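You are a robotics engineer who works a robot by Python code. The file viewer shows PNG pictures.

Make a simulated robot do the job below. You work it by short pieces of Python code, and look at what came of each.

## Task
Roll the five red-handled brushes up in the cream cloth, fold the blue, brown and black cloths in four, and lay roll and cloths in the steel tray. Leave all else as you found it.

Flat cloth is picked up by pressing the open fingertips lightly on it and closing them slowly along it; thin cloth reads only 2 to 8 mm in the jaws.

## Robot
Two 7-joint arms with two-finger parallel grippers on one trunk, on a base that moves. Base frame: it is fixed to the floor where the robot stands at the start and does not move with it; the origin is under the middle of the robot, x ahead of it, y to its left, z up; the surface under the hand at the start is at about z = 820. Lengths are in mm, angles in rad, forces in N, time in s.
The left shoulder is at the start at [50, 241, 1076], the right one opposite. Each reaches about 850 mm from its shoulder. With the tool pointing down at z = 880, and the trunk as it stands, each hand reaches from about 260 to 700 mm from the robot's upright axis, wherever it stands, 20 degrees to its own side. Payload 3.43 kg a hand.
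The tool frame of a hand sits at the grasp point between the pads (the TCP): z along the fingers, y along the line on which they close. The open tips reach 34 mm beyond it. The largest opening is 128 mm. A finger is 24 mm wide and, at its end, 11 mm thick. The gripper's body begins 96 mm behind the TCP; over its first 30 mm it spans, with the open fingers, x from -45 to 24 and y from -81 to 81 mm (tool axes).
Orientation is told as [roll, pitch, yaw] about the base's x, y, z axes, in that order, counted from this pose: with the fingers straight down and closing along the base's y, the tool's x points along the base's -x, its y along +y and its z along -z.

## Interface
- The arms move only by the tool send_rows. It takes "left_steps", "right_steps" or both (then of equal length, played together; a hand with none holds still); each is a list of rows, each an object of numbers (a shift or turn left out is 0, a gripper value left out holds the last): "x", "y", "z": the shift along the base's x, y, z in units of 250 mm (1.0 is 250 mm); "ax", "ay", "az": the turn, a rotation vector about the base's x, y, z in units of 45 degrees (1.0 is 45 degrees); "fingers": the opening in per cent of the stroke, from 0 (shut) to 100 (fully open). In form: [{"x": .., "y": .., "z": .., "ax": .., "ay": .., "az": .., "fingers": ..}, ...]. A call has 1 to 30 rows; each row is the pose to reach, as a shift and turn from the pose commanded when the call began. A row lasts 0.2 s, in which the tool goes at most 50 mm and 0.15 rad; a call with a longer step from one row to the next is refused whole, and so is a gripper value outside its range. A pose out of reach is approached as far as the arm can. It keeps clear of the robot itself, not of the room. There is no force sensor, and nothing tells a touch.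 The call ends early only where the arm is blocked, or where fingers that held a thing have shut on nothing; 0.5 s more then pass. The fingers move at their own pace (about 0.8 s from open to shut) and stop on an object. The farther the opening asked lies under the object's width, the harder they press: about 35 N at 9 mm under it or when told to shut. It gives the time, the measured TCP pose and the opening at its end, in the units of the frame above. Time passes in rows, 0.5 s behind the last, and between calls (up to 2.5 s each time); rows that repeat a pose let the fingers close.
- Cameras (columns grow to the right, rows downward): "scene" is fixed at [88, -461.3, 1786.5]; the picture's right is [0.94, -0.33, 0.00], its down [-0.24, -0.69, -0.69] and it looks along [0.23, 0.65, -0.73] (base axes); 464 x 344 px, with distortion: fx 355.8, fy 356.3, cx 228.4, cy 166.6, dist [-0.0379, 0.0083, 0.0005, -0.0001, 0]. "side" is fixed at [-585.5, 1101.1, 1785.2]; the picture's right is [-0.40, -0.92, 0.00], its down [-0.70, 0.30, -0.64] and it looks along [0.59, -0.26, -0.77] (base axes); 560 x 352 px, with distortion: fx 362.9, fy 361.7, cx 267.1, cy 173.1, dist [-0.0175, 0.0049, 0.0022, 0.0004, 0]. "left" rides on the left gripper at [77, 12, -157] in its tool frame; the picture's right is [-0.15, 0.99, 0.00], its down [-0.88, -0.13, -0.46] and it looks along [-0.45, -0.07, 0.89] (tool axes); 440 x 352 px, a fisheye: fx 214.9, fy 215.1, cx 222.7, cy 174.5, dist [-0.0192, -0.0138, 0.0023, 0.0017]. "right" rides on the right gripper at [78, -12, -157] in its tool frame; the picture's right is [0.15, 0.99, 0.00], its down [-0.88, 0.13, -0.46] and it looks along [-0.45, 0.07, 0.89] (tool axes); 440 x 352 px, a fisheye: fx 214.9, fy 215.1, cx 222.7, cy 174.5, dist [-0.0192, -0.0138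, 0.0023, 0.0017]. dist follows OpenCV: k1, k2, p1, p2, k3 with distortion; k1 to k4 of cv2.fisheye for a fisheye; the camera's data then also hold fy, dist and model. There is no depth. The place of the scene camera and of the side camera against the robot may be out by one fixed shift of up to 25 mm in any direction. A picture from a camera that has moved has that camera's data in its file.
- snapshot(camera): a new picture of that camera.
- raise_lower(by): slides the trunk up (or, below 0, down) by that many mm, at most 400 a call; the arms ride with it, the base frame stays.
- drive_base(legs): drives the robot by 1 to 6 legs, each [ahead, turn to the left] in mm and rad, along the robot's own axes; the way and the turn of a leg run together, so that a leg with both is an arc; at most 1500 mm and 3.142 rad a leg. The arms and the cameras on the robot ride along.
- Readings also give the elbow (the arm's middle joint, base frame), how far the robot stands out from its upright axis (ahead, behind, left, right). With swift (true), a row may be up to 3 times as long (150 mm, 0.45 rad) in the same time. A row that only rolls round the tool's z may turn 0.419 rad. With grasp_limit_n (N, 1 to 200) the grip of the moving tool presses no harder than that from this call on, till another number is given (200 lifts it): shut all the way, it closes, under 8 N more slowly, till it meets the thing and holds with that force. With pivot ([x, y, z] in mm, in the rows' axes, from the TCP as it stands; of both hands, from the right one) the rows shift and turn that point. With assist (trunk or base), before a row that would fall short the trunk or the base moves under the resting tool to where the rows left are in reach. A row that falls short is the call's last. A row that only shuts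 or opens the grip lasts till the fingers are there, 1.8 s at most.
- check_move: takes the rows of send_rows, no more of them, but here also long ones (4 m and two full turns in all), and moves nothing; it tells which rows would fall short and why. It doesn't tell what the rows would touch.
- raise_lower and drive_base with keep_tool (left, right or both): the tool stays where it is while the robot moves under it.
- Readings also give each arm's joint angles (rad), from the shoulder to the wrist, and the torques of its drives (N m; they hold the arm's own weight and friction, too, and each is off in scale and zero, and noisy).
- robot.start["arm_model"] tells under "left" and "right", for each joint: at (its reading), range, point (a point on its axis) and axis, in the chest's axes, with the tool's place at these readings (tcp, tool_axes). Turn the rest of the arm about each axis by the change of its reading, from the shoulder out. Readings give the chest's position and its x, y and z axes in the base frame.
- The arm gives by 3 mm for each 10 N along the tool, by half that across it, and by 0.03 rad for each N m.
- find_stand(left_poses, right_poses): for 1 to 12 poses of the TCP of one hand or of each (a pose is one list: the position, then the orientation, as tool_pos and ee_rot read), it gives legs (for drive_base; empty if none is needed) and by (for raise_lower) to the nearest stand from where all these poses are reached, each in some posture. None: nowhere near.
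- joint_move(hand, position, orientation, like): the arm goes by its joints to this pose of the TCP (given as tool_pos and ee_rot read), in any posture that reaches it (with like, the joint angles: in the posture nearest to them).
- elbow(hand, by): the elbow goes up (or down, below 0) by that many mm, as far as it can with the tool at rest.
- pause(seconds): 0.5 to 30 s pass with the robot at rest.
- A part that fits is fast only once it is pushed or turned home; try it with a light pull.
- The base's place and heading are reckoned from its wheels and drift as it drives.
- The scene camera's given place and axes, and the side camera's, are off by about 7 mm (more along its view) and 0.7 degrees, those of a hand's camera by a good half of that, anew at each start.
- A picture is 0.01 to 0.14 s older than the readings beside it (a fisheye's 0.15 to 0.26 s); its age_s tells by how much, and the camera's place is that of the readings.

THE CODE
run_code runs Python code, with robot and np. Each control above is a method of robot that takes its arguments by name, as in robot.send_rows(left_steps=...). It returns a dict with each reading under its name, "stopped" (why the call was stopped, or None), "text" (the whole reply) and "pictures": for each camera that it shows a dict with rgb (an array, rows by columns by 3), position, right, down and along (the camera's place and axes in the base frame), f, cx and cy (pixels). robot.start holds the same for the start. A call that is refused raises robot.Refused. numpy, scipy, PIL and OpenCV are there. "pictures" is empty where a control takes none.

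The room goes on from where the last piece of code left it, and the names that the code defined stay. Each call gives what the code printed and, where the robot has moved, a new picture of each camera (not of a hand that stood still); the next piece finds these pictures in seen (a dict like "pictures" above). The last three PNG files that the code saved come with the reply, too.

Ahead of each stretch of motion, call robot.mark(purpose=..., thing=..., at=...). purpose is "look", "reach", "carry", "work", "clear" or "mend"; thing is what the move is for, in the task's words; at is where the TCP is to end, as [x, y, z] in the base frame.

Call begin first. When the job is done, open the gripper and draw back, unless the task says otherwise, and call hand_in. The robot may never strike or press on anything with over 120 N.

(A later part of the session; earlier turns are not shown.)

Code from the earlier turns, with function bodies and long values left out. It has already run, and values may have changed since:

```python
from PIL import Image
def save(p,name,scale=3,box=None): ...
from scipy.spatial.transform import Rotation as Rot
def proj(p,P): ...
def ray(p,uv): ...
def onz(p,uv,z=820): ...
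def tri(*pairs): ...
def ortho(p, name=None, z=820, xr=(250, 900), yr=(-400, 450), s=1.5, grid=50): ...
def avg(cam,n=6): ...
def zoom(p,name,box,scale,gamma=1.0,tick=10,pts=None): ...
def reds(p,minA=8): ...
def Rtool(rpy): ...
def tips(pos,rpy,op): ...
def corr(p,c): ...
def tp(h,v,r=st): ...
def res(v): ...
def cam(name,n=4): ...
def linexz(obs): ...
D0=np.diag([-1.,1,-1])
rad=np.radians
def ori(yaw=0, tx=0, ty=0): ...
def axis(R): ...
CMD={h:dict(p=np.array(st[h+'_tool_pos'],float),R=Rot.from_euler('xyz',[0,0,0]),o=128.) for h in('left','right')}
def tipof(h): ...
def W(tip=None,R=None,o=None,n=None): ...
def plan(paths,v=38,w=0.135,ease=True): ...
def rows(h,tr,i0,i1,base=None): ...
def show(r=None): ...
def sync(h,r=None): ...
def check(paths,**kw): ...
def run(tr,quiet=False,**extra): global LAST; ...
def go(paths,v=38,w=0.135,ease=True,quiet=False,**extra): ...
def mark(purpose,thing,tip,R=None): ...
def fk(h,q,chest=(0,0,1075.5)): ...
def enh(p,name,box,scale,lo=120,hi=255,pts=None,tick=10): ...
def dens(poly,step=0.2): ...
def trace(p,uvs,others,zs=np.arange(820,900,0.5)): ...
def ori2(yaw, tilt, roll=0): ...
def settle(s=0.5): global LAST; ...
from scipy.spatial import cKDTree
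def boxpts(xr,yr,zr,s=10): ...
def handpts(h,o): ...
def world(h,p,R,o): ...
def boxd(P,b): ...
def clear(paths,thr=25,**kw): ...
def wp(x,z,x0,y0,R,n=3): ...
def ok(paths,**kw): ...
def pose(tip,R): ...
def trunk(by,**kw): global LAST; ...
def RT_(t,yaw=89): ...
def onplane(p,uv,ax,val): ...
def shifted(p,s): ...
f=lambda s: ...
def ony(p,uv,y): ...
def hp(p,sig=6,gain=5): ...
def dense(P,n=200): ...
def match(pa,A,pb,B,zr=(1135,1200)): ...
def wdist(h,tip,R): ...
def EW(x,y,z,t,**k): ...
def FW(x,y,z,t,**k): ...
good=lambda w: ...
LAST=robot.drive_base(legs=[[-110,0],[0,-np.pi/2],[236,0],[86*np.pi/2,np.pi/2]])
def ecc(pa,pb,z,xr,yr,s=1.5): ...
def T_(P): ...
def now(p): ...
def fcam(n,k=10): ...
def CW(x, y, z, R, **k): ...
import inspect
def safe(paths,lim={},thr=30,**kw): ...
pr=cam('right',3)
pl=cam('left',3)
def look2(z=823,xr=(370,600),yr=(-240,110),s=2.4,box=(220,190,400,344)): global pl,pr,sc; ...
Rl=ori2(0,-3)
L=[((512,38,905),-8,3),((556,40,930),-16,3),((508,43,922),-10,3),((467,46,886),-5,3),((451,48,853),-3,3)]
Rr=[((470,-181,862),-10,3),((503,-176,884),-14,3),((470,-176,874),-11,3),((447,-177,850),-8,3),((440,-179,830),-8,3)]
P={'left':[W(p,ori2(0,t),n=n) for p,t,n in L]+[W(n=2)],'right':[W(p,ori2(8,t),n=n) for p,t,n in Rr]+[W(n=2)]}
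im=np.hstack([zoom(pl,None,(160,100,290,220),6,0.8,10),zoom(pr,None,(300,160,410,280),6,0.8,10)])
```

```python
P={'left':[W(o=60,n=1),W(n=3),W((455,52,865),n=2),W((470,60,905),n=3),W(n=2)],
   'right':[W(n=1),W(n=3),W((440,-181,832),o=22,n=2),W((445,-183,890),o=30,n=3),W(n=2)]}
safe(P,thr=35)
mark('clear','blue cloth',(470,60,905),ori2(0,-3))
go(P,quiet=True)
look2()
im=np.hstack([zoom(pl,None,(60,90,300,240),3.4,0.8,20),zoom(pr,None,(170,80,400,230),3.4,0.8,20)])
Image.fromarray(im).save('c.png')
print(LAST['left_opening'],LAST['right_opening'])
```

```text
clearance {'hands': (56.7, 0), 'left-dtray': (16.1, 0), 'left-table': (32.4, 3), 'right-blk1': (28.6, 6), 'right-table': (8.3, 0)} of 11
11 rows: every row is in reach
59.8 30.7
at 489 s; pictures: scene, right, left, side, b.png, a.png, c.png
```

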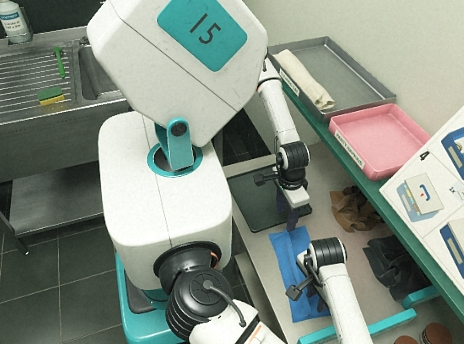

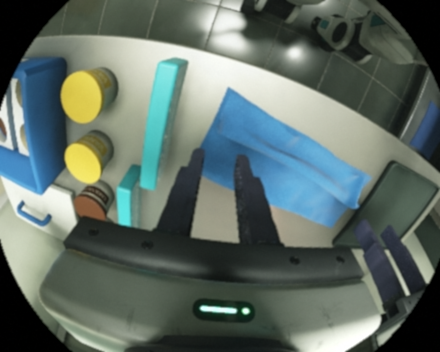

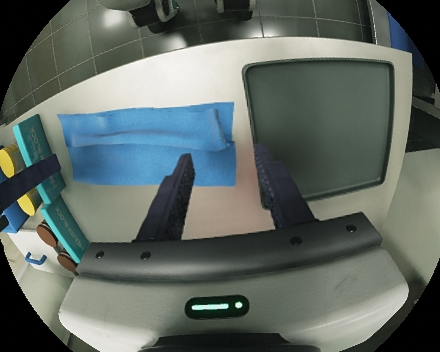

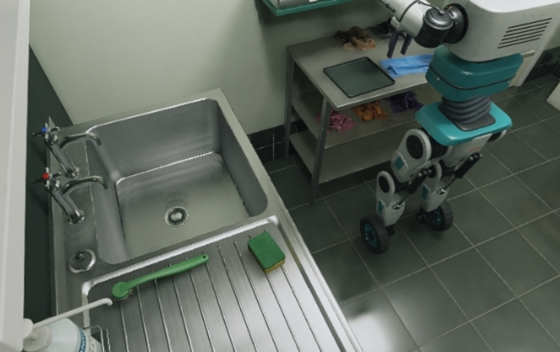

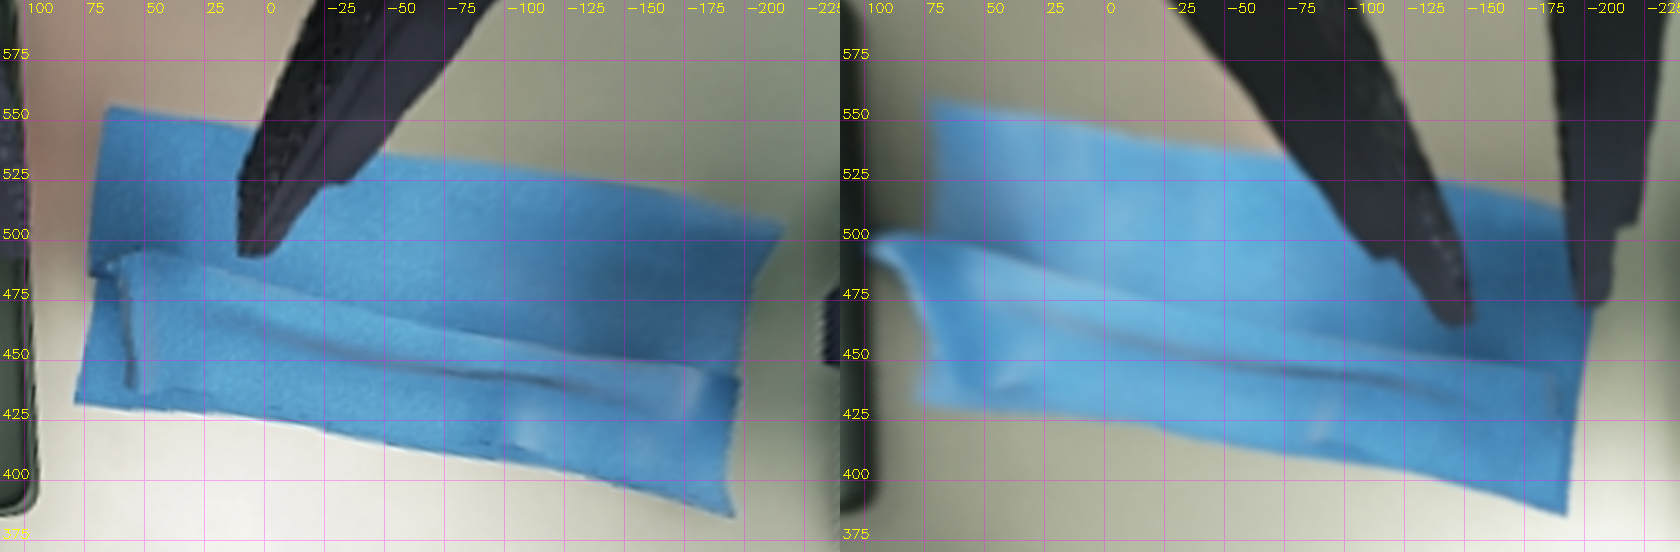

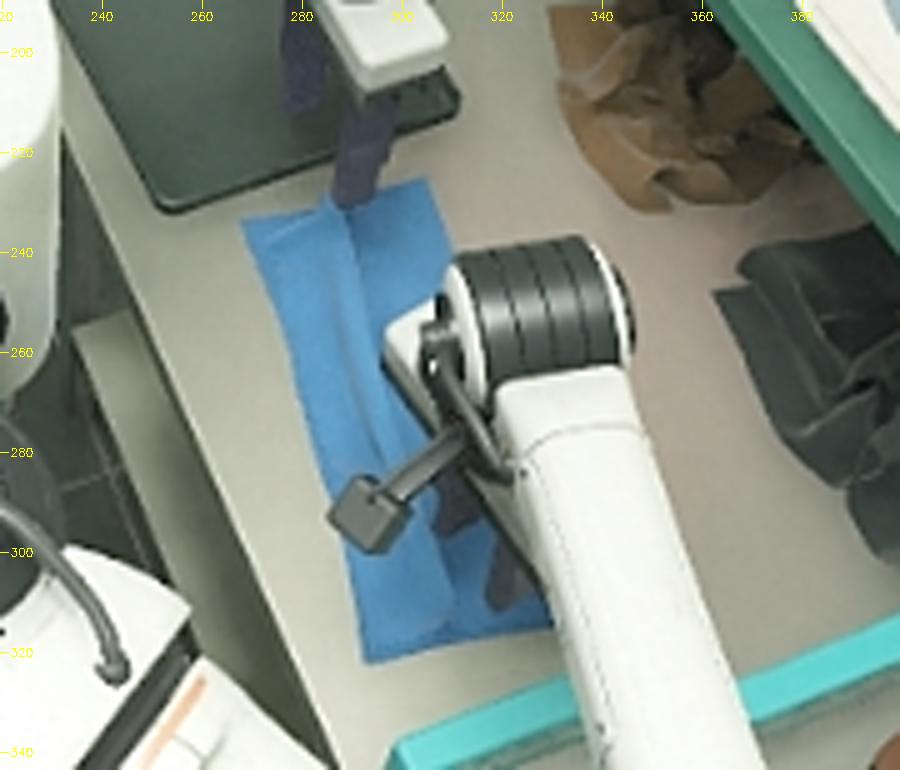

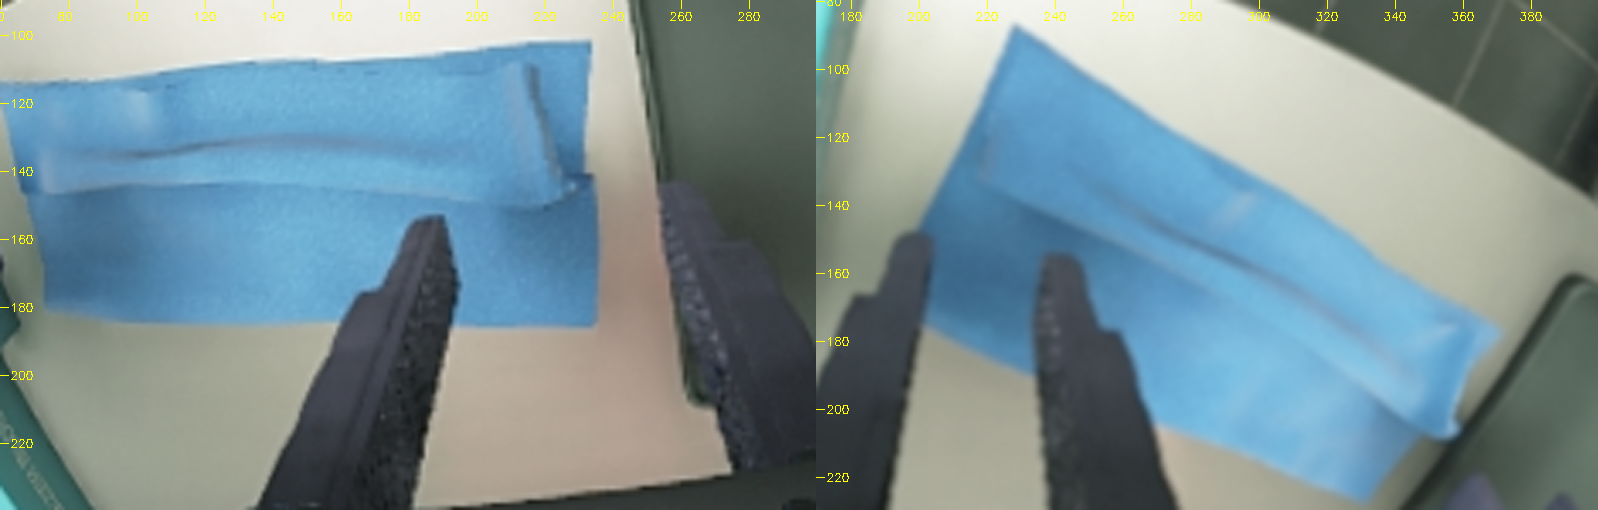

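```python
Rl=ori2(-10,0);Rr=ori2(0,-10)
P={'left':[W((476,-35,880),Rl,o=48,n=4),W((475,-64.5,845),o=46,n=2),W((475,-64.5,821.3),n=4),W(n=1),W(o=0,n=9),W(n=1)],
   'right':[W((470,-280,960),Rr,o=40,n=4),W((480,-300,975),n=2),W(n=4),W(n=1),W(n=9),W(n=1)]}
safe(P,thr=35)
mark('reach','blue cloth',(475,-64.5,821.3),Rl)
go(P)
if LAST['left_opening']>0.4:
    mark('work','blue cloth',(475,-64.5,885),Rl)
    go({'left':[W((475,-64.5,885),n=4),W(n=2)]},quiet=True)
pr=cam('right',3);pl=cam('left',3);sc=fcam('scene',4);sd=fcam('side',4)
im=np.hstack([zoom(pl,None,(100,60,340,240),3.4,0.8,20),zoom(pr,None,(200,60,400,240),3.4,0.8,20)])
Image.fromarray(im).save('c.png');zoom(sc,'a.png',(220,190,400,344),5,gamma=0.8,tick=20)
print(LAST['left_opening'],LAST['right_opening'])
```

```text
clearance {'hands': (73.9, 0), 'left-table': (1.3, 21), 'right-blk1': (18.7, 0)} of 22
22 rows: every row is in reach
left tip [475.1 -64.7 822.4] err [-0.1 -0.2  1.1] [-0.  -0.3  0.3] open 9.7 elb [466.0, 211.0, 1213.0] q [ 1.56 -0.04 -1.99  1.53 -1.57  1.16 -1.7 ] tau [13.5 -0.5  5.2 -0.4  0.  -0.   0.1]
right tip [ 479.7 -299.7  975.2] err [-0.2  0.2  0.2] [ 0.2  0.2 -0.1] open 40.7 elb [234.0, -524.0, 1214.0] q [ 1.41  1.29 -1.33  2.24 -1.69  1.55 -2.24] tau [ 8.7  1.3  5.9 -0.2 -0.  -0.   0. ]
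t 494.1 chest [99.4, 15.1, 1226.1] stopped None
9.5 40.7
at 495 s; pictures: scene, right, left, side, c.png, a.png
```

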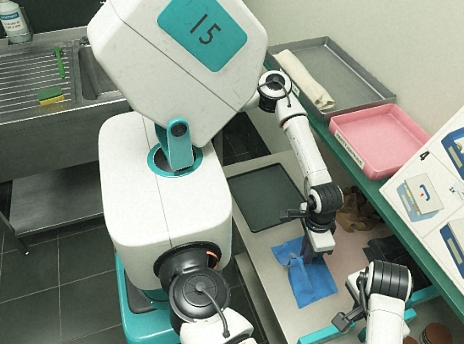

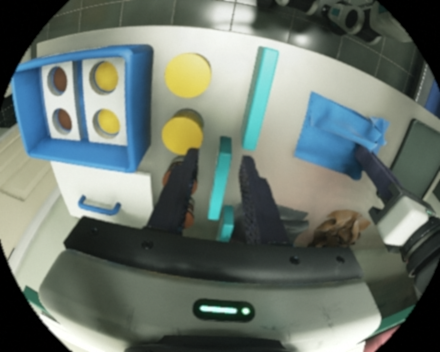

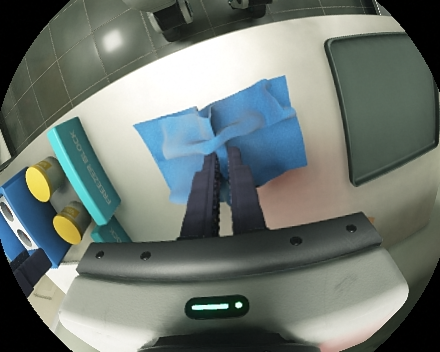

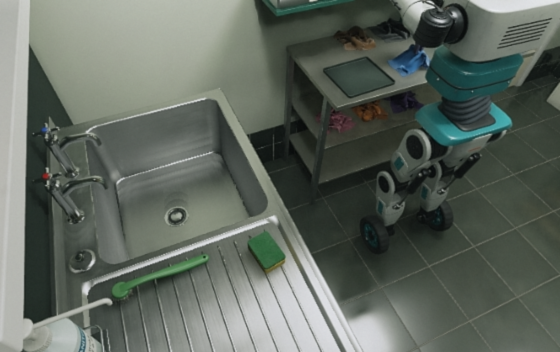

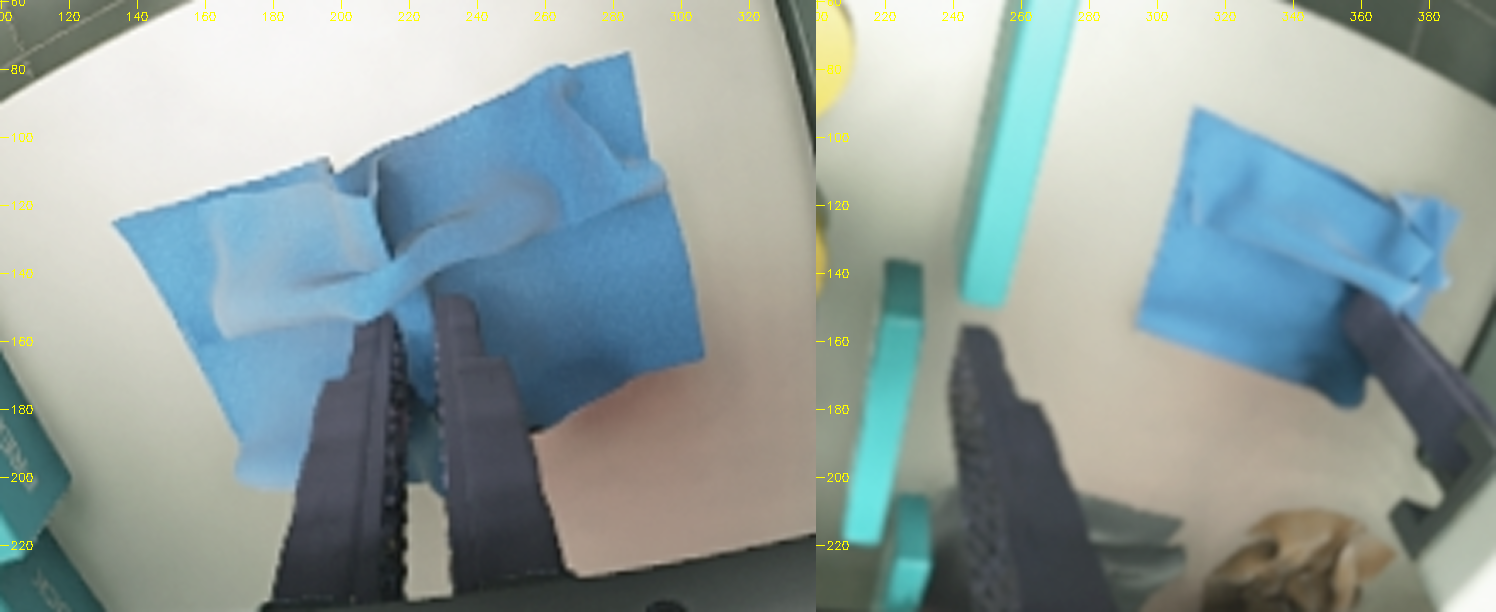

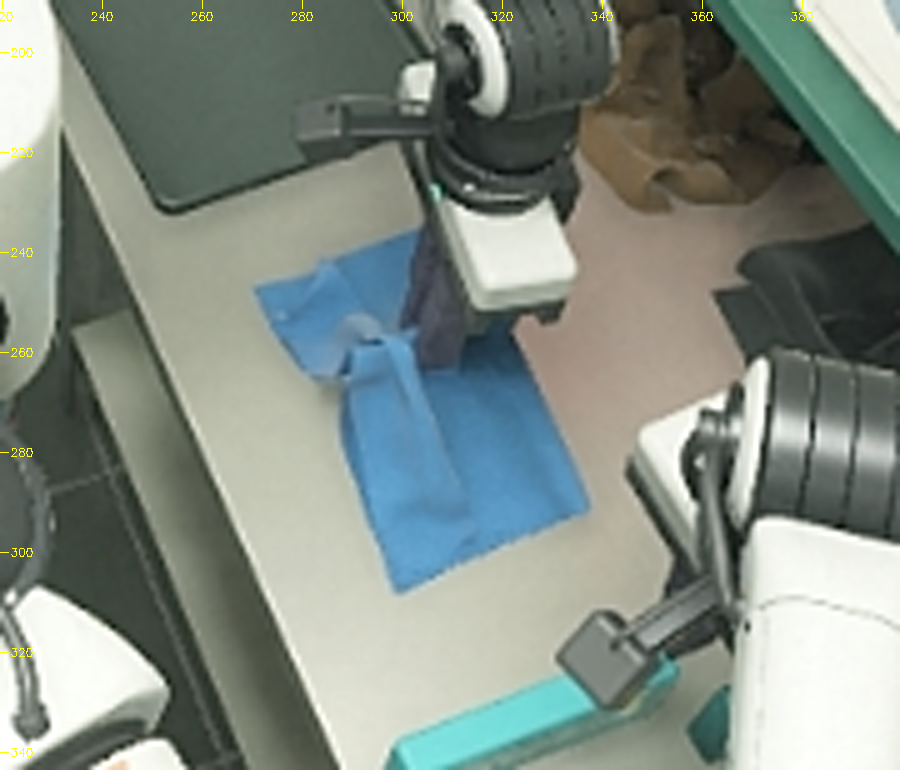

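```python
mark('work','blue cloth',(475,-60,1010),Rl)
P={'left':[W((475,-64.5,965),n=4),W((472,-55,1010),n=3),W(n=3)]}
safe(P);go(P,quiet=True)
pr=cam('right',3);pl=cam('left',3);sc=fcam('scene',4);sd=fcam('side',4)
im=np.hstack([zoom(pl,None,(140,60,300,220),5,0.8,20),zoom(pr,None,(300,80,440,240),5,0.8,20)])
Image.fromarray(im).save('c.png');zoom(sc,'a.png',(260,200,370,300),8,gamma=0.8,tick=20)
zoom(sd,'b.png',(370,0,460,80),9,gamma=0.8,tick=20)
print(LAST['left_opening'],LAST['right_opening'])
```

```text
clearance {'hands': (61.1, 2)} of 10
10 rows: every row is in reach
9.5 40.7
at 499 s; pictures: scene, left, side, c.png, a.png, b.png
```

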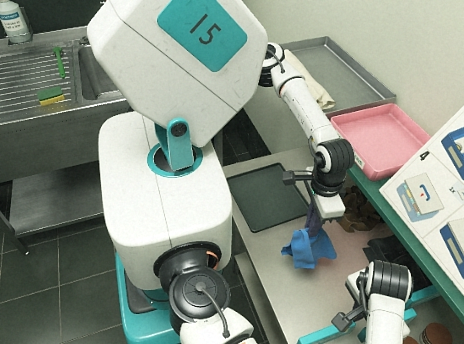

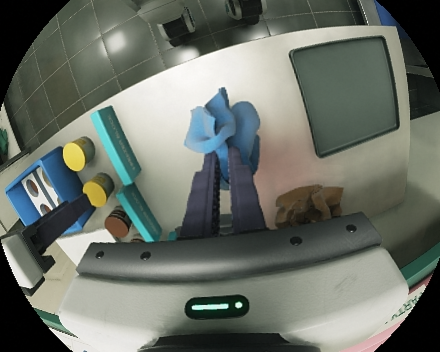

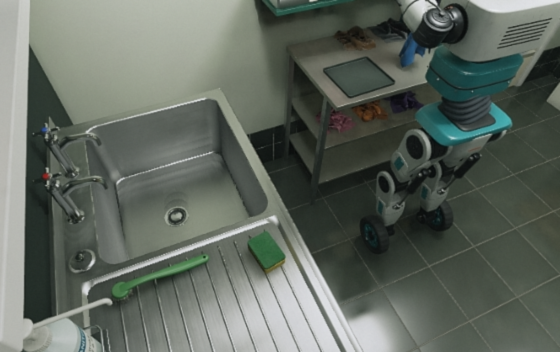

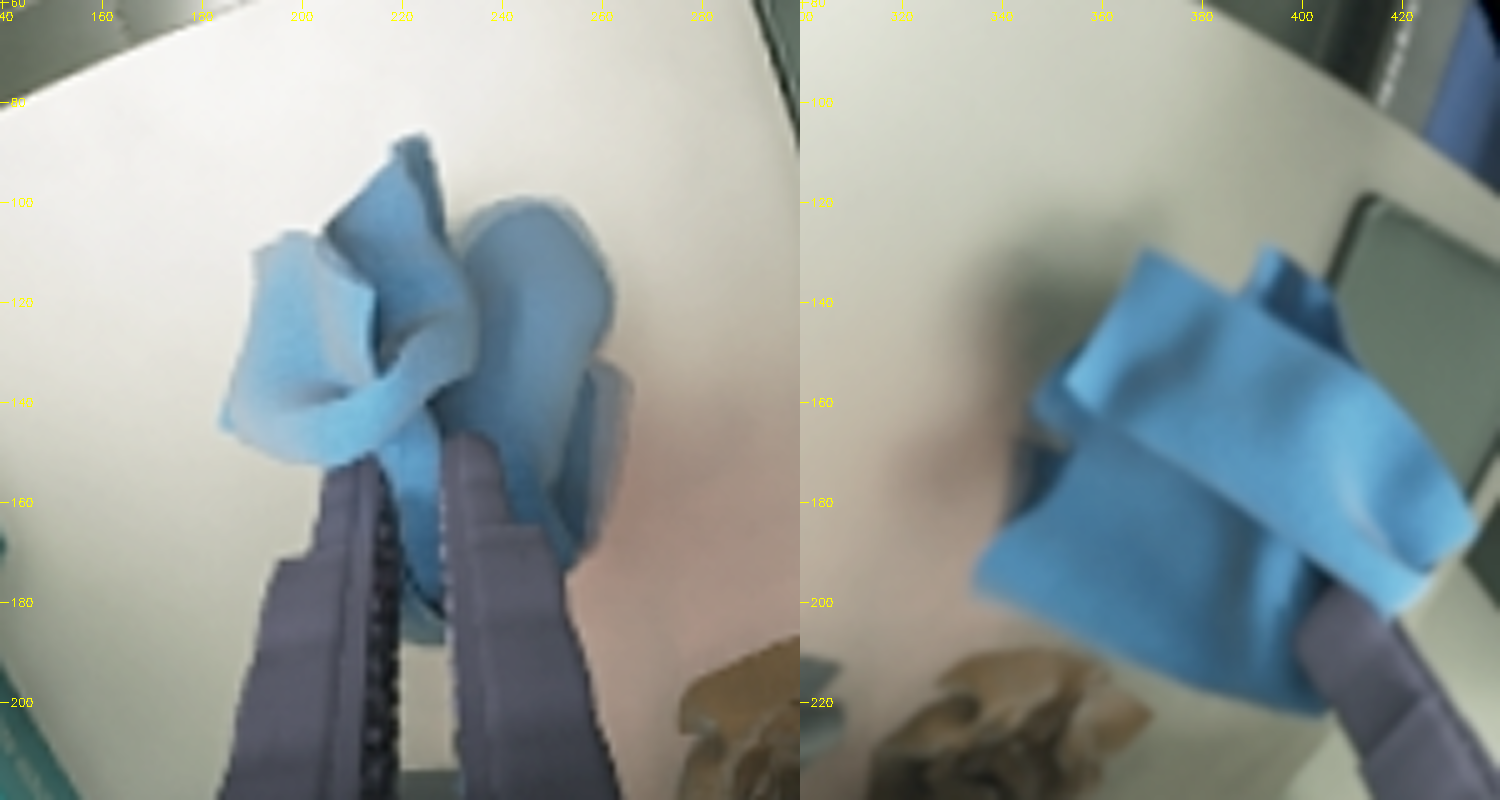

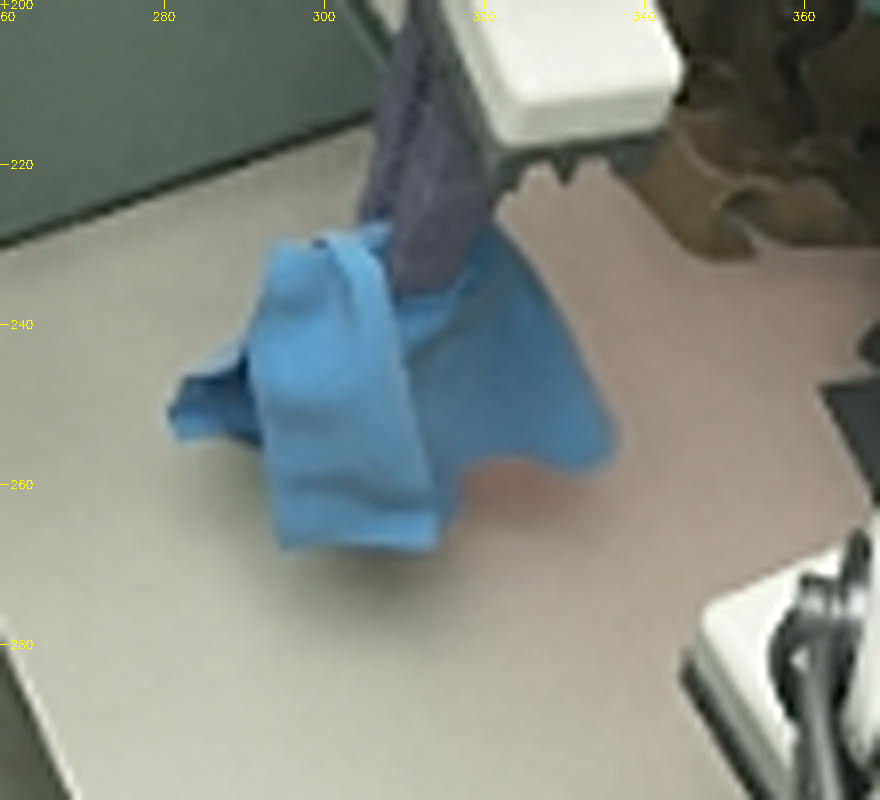

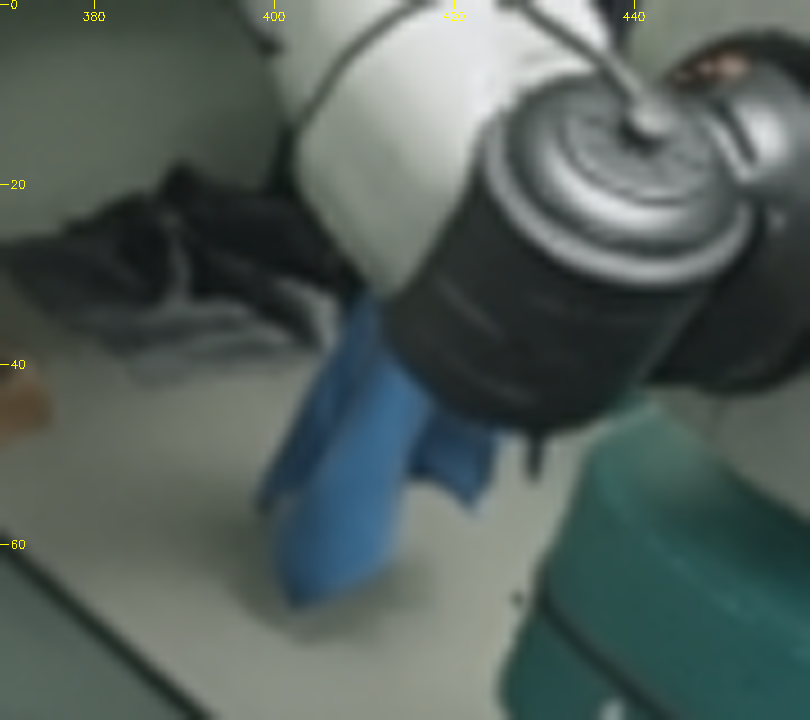

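```python
def RL(yaw,lean,tilt=0): return ori2(yaw,tilt,lean)
print(axis(RL(-10,-30)))
P={'left':[W((470,-88,968),RL(-8,-20),n=3),W((472,-55,925),RL(-6,-28),n=2),W((476,-5,875),RL(-5,-36),n=3),W((480,50,838),RL(-5,-42),n=3),W(n=3)]}
safe(P,thr=40)
mark('work','blue cloth',(480,50,838),RL(-5,-42))
go(P,quiet=True)
look2(z=826,xr=(370,600),yr=(-160,110),s=3)
im=np.hstack([zoom(pl,None,(100,60,300,240),4.4,0.8,20),zoom(pr,None,(280,80,420,260),4.4,0.8,20)])
Image.fromarray(im).save('c.png')
print(LAST['left_opening'],LAST['right_opening'])
```

```text
[-0.08682409 -0.49240388 -0.8660254 ]
clearance {'hands': (75.9, 0), 'left-dtray': (20.1, 10), 'left-table': (10.6, 10)} of 14
14 rows: every row is in reach
9.6 40.7
at 503 s; pictures: scene, left, side, b.png, a.png, c.png
```

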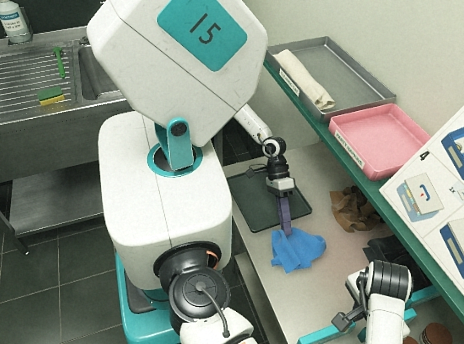

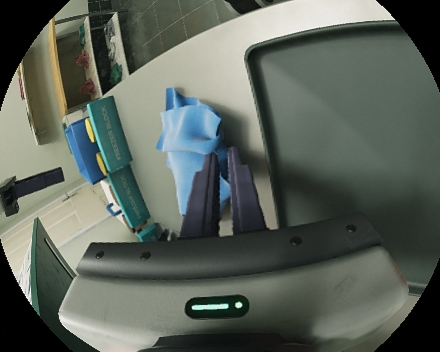

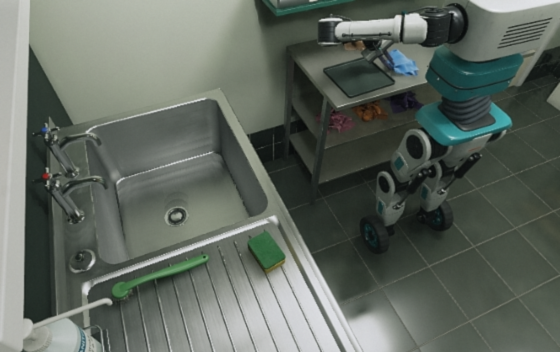

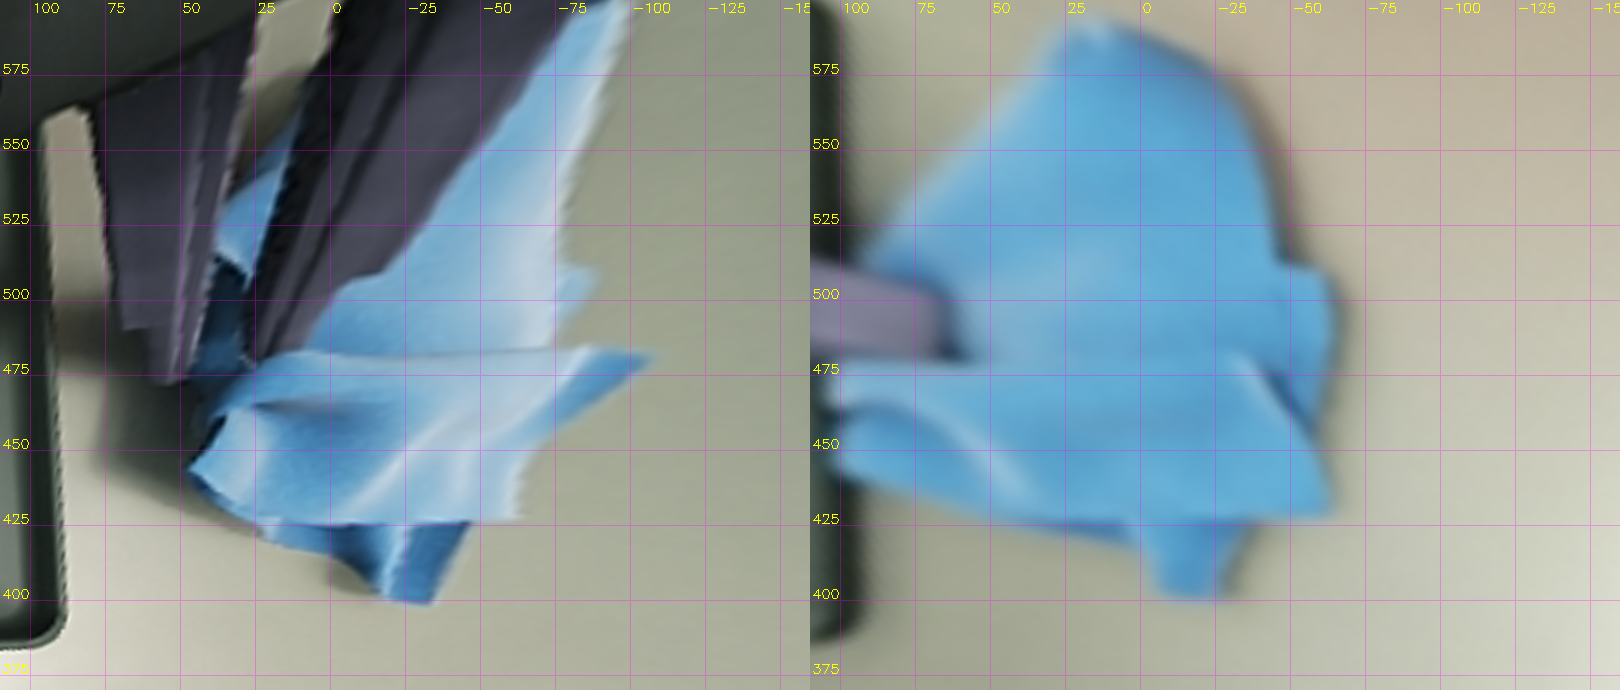

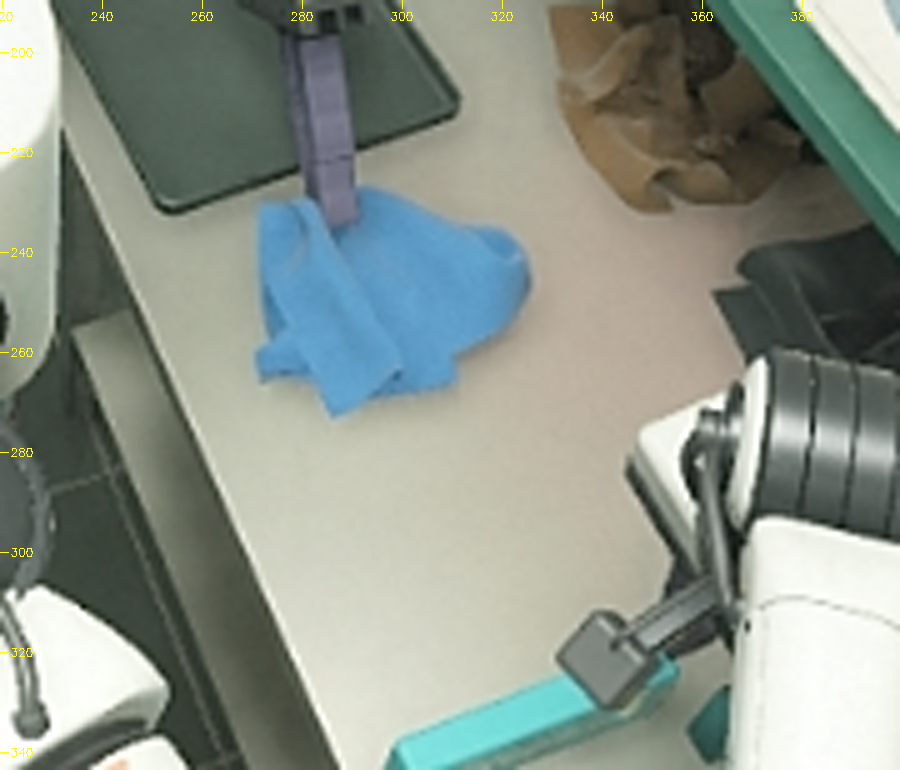

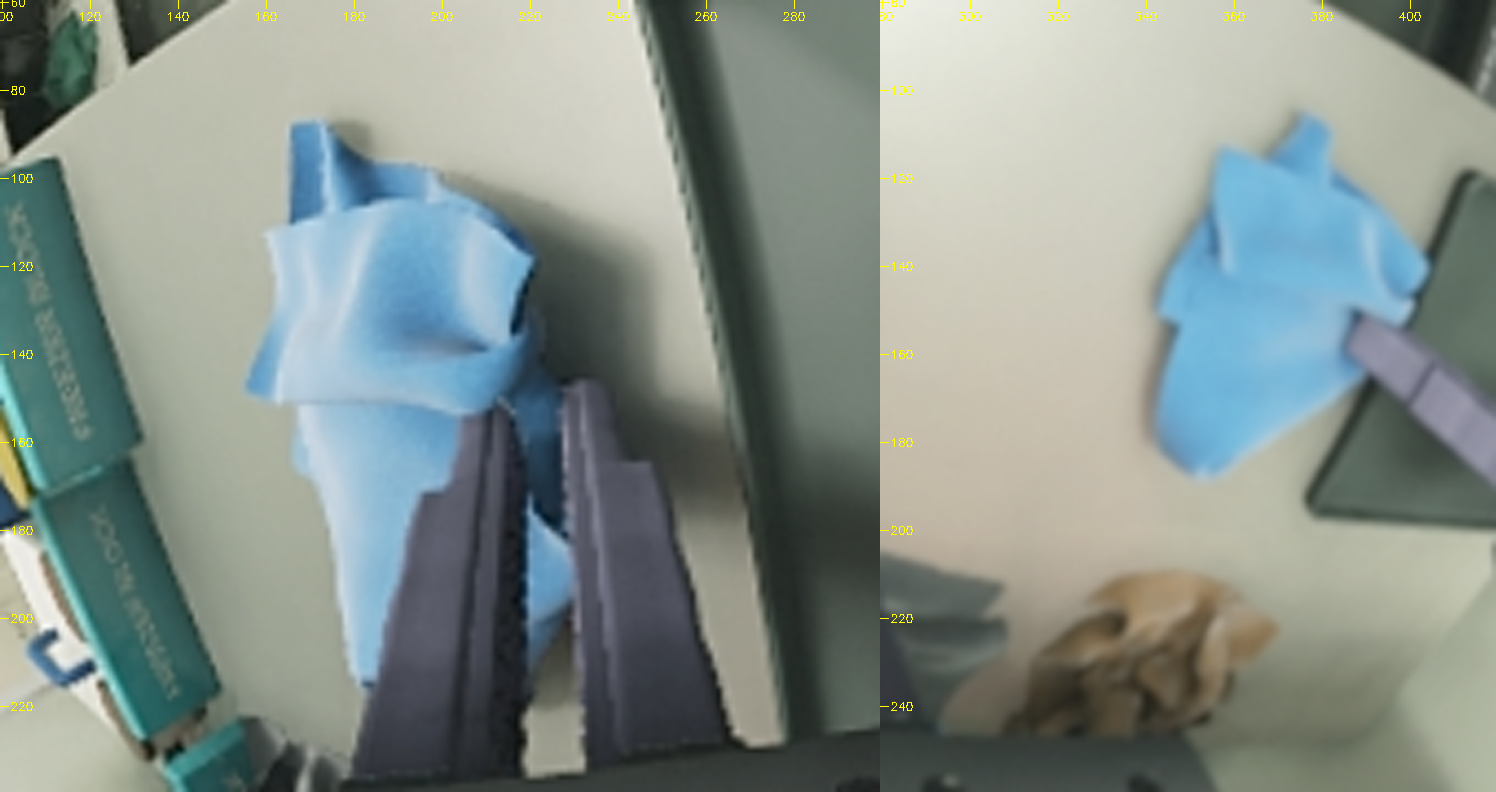

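```python
am=robot.start['arm_model']
for h in am: print(h,[j['range'] for j in am[h]['joints']] if 'joints' in am[h] else am[h].keys())
print({k:LAST[k] for k in LAST if k not in('text','pictures')})
def pair(c,th,half=48,tl=-5,tr=-30,lean=0,n=None,o=None):
    u=np.array([np.cos(rad(th)),np.sin(rad(th)),0]);c=np.array(c,float)
    Rx=Rot.from_rotvec(rad(lean)*u)   # lean>0: wrists toward +90 deg side of the pair axis
    Rx=Rx.inv()
    return W(c+half*u,Rx*ori2(th,tl),o=o,n=n),W(c-half*u,Rx*ori2(th,tr),o=o,n=n)
def PP(lst): return {'left':[a for a,b in lst],'right':[b for a,b in lst]}
a,b=pair((800,260,1280),90,lean=50);print(axis(a['R']),axis(b['R']),wdist('left',a['tip'],a['R']),wdist('right',b['tip'],b['R']))
seq=[pair((478,-72,880),25,o=44),pair((478,-72,821),25),pair((470,-60,985),30,o=0),pair((470,60,1150),65,lean=10),pair((520,200,1340),90,lean=35),pair((700,260,1340),90,lean=50),pair((795,260,1285),90,lean=55),pair((708,260,1160),90,lean=42)]
P=PP(seq);check(P);clear(P,thr=40)
```

```text
left dict_keys(['at', 'range', 'point', 'axis', 'slides', 'tcp', 'tool_axes'])
right dict_keys(['at', 'range', 'point', 'axis', 'slides', 'tcp', 'tool_axes'])
{'stopped': None, 't': 503.0, 'left_tool_pos': [482.6, 73.2, 863.5], 'left_ee_rot': [-0.735, 0.0, -0.086], 'left_opening': 9.6, 'left_joint angles': [1.237, 0.888, -1.787, 1.901, -1.346, 0.625, -2.475], 'left_joint torques': [12.2, 1.27, 5.87, 1.7, 0.36, -0.42, 0.09], 'left_elbow': [364.0, 475.0, 1153.0], 'right_tool_pos': [474.0, -299.8, 1008.7], 'right_ee_rot': [0.003, -0.171, -0.003], 'right_opening': 40.7, 'right_joint angles': [1.461, 1.292, -1.393, 2.238, -1.682, 1.538, -2.234], 'right_joint torques': [8.79, 0.47, 5.94, -0.16, -0.05, -0.04, 0.0], 'right_elbow': [234.0, -524.0, 1218.0], "left joints allow a turn about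 the tool's z of": [0.524, -6.283], 'trunk travel left (down, up)': [-397.0, 4.0], 'robot x, y, heading': [97.9, 13.0, -0.039], 'stands out': [440.0, 280.0, 540.0, 600.0], 'chest position': [99.6, 15.1, 1226.2], 'chest axes': [[0.9993, -0.0363, 0.0], [0.0363, 0.9993, -0.0001], [0.0, 0.0001, 1.0]]}
[ 0.76312941  0.08715574 -0.64034161] [ 0.66341395  0.5        -0.5566704 ] 492.0 604.0
50 rows: right hand would fall short: row 4, 5, 8, 9, 10, 11, 12, 13, 14, 15, 16, 19, 20, 21, 22, 23, 24, 25, 26, 27, 28, 29, 30 (row 4: joint 4 at its end (1 is at the shoulder); short by 58.0 mm and 0.122 rad; another posture of the arm reaches the last pose; with assist the robot looks for a place from which the rows are in reach)
clearance {'hands': (14.0, 5), 'left-shelf': (3.1, 16), 'left-tray': (0.0, 47), 'left-pink': (20.1, 17), 'left-card': (21.1, 16), 'left-dtray': (29.4, 0), 'left-table': (-0.0, 9), 'right-shelf': (3.2, 49), 'right-tray': (0.0, 47), 'right-pink': (0.9, 49), 'right-wall': (38.8, 43), 'right-chest': (28.7, 7), 'right-table': (-5.0, 9)} of 50
at 503 s; pictures: scene, side
```

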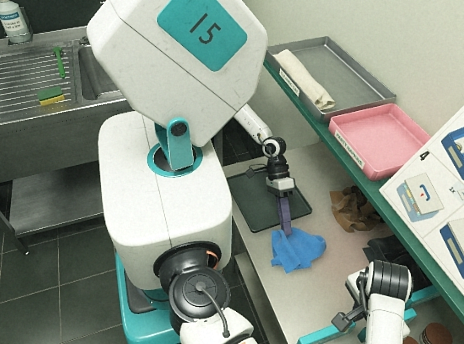

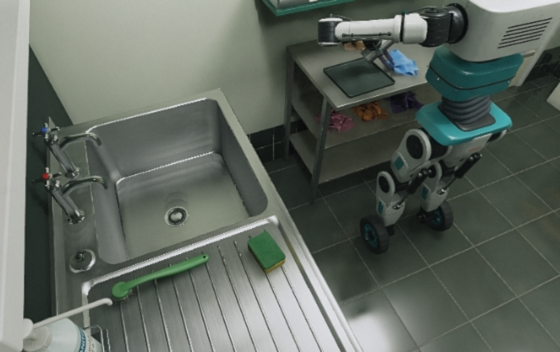

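```python
for h in am:
    print(h)
    for k in am[h]: print('  ',k,np.round(np.array(am[h][k],float),3).tolist())
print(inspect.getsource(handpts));print(D0)
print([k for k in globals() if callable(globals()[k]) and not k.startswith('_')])
```

```text
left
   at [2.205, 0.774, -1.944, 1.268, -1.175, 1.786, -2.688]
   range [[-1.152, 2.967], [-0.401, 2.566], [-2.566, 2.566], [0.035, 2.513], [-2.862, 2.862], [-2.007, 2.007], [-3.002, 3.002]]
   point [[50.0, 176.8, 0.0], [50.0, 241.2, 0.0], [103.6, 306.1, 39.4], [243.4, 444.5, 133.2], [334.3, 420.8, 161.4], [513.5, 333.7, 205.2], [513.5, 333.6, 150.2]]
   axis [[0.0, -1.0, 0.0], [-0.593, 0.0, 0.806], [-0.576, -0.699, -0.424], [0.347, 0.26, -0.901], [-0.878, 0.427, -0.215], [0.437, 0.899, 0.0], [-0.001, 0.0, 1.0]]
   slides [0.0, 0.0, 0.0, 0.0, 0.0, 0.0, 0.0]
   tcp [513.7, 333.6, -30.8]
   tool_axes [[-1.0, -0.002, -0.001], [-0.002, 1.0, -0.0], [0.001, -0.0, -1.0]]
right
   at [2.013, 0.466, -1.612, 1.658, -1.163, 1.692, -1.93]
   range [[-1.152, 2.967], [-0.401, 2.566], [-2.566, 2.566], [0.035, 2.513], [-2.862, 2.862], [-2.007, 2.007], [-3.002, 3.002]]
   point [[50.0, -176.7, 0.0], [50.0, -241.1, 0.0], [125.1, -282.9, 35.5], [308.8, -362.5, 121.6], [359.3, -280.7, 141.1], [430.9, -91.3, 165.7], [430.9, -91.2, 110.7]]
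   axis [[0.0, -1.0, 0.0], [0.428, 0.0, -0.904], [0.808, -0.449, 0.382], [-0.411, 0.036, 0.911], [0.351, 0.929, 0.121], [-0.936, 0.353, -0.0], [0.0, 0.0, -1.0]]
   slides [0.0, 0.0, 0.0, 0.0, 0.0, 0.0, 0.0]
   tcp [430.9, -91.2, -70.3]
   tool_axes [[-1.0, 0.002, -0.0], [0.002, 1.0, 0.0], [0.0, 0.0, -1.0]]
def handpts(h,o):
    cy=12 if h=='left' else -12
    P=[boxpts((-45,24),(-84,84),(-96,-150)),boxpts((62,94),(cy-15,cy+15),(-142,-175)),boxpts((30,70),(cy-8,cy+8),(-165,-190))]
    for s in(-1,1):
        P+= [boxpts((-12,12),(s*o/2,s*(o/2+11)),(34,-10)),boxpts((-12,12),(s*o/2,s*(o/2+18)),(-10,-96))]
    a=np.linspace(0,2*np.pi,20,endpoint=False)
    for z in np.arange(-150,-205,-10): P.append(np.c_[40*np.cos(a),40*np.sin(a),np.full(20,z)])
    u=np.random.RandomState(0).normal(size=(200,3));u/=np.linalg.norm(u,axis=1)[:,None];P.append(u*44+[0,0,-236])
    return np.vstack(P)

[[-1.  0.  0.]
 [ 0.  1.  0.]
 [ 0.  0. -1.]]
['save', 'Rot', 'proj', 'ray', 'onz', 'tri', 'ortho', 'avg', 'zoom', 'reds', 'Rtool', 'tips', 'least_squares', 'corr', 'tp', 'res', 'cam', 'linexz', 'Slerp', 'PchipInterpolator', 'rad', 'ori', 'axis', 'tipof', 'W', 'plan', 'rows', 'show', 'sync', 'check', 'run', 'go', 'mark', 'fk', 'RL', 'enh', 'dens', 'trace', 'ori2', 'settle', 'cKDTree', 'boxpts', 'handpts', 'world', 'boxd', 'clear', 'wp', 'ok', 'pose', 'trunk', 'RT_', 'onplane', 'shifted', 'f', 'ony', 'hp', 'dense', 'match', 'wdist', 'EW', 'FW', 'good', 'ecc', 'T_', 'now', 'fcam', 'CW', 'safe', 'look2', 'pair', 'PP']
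at 503 s; pictures: none, as the robot has not moved
```

```python
def pair(c,th,half=48,tl=0,tr=22,lean=0,d=0,n=None,o=None):
    u=np.array([np.cos(rad(th)),np.sin(rad(th)),0]);c=np.array(c,float)
    Rx=Rot.from_rotvec(-rad(lean)*u)   # lean>0: wrists toward the +90 deg side of the pair axis
    return W(c+half*u,Rx*ori2(th+d,tl),o=o,n=n),W(c-half*u,Rx*ori2(th-180+d,tr),o=o,n=n)
def hh(a,b,o=44):
    A=world('left',np.array(a['tip'])-34*axis(a['R']),a['R'],o);B=world('right',np.array(b['tip'])-34*axis(b['R']),b['R'],o)
    return round(cKDTree(A).query(B)[0].min(),1)
for tl,tr in [(0,22),(0,28),(5,25),(5,30),(8,30),(10,30)]:
    print(tl,tr,[(d,hh(*pair((480,-65,821),0,half=50,tl=tl,tr=tr,d=d))) for d in(-20,-12,0,12,20)])
for lean in (45,55,62):
  for tr in (25,30,35):
    a,b=pair((795,258,1280),90,half=50,tl=5,tr=tr,lean=lean);print(lean,tr,wdist('left',a['tip'],a['R']),wdist('right',b['tip'],b['R']),(b['tip']-270*axis(b['R'])).round())
```

```text
0 22 [(-20, np.float64(4.2)), (-12, np.float64(2.8)), (0, np.float64(0.6)), (12, np.float64(2.8)), (20, np.float64(4.2))]
0 28 [(-20, np.float64(4.5)), (-12, np.float64(3.9)), (0, np.float64(5.8)), (12, np.float64(3.9)), (20, np.float64(4.5))]
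5 25 [(-20, np.float64(8.6)), (-12, np.float64(10.8)), (0, np.float64(12.8)), (12, np.float64(10.8)), (20, np.float64(8.6))]
5 30 [(-20, np.float64(24.1)), (-12, np.float64(27.5)), (0, np.float64(29.7)), (12, np.float64(27.5)), (20, np.float64(24.1))]
8 30 [(-20, np.float64(33.8)), (-12, np.float64(37.4)), (0, np.float64(39.6)), (12, np.float64(37.4)), (20, np.float64(33.8))]
10 30 [(-20, np.float64(40.0)), (-12, np.float64(43.5)), (0, np.float64(45.6)), (12, np.float64(43.5)), (20, np.float64(40.0))]
45 25 515.0 622.0 [ 622.   94. 1453.]
45 30 515.0 614.0 [ 630.   73. 1445.]
45 35 515.0 609.0 [ 639.   53. 1436.]
55 25 472.0 589.0 [ 595.   94. 1420.]
55 30 472.0 583.0 [ 603.   73. 1414.]
55 35 472.0 579.0 [ 614.   53. 1407.]
62 25 445.0 569.0 [ 579.   94. 1395.]
62 30 445.0 564.0 [ 589.   73. 1390.]
62 35 445.0 561.0 [ 600.   53. 1384.]
at 503 s; pictures: none, as the robot has not moved
```

```python
Rr=ori2(-15,-5)
P={'right':[W((455,-200,940),ori2(-8,-8),o=36),W((438,-105,885),Rr,o=34),W(n=2)]}
safe(P,thr=40)
mark('mend','blue cloth',(438,-105,885),Rr)
go(P,quiet=True)
pr=cam('right',4);pl=cam('left',3);sc=fcam('scene',4)
zoom(pr,'a.png',(190,60,370,240),6,0.9,10)
zoom(pl,'b.png',(140,70,260,230),6,0.9,10)
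ortho(pr,'c.png',835,(370,620),(-120,100),4,25)
```

```text
clearance {'hands': (99.3, 9)} of 10
10 rows: every row is in reach
at 505 s; pictures: scene, right, side, a.png, b.png, c.png
```

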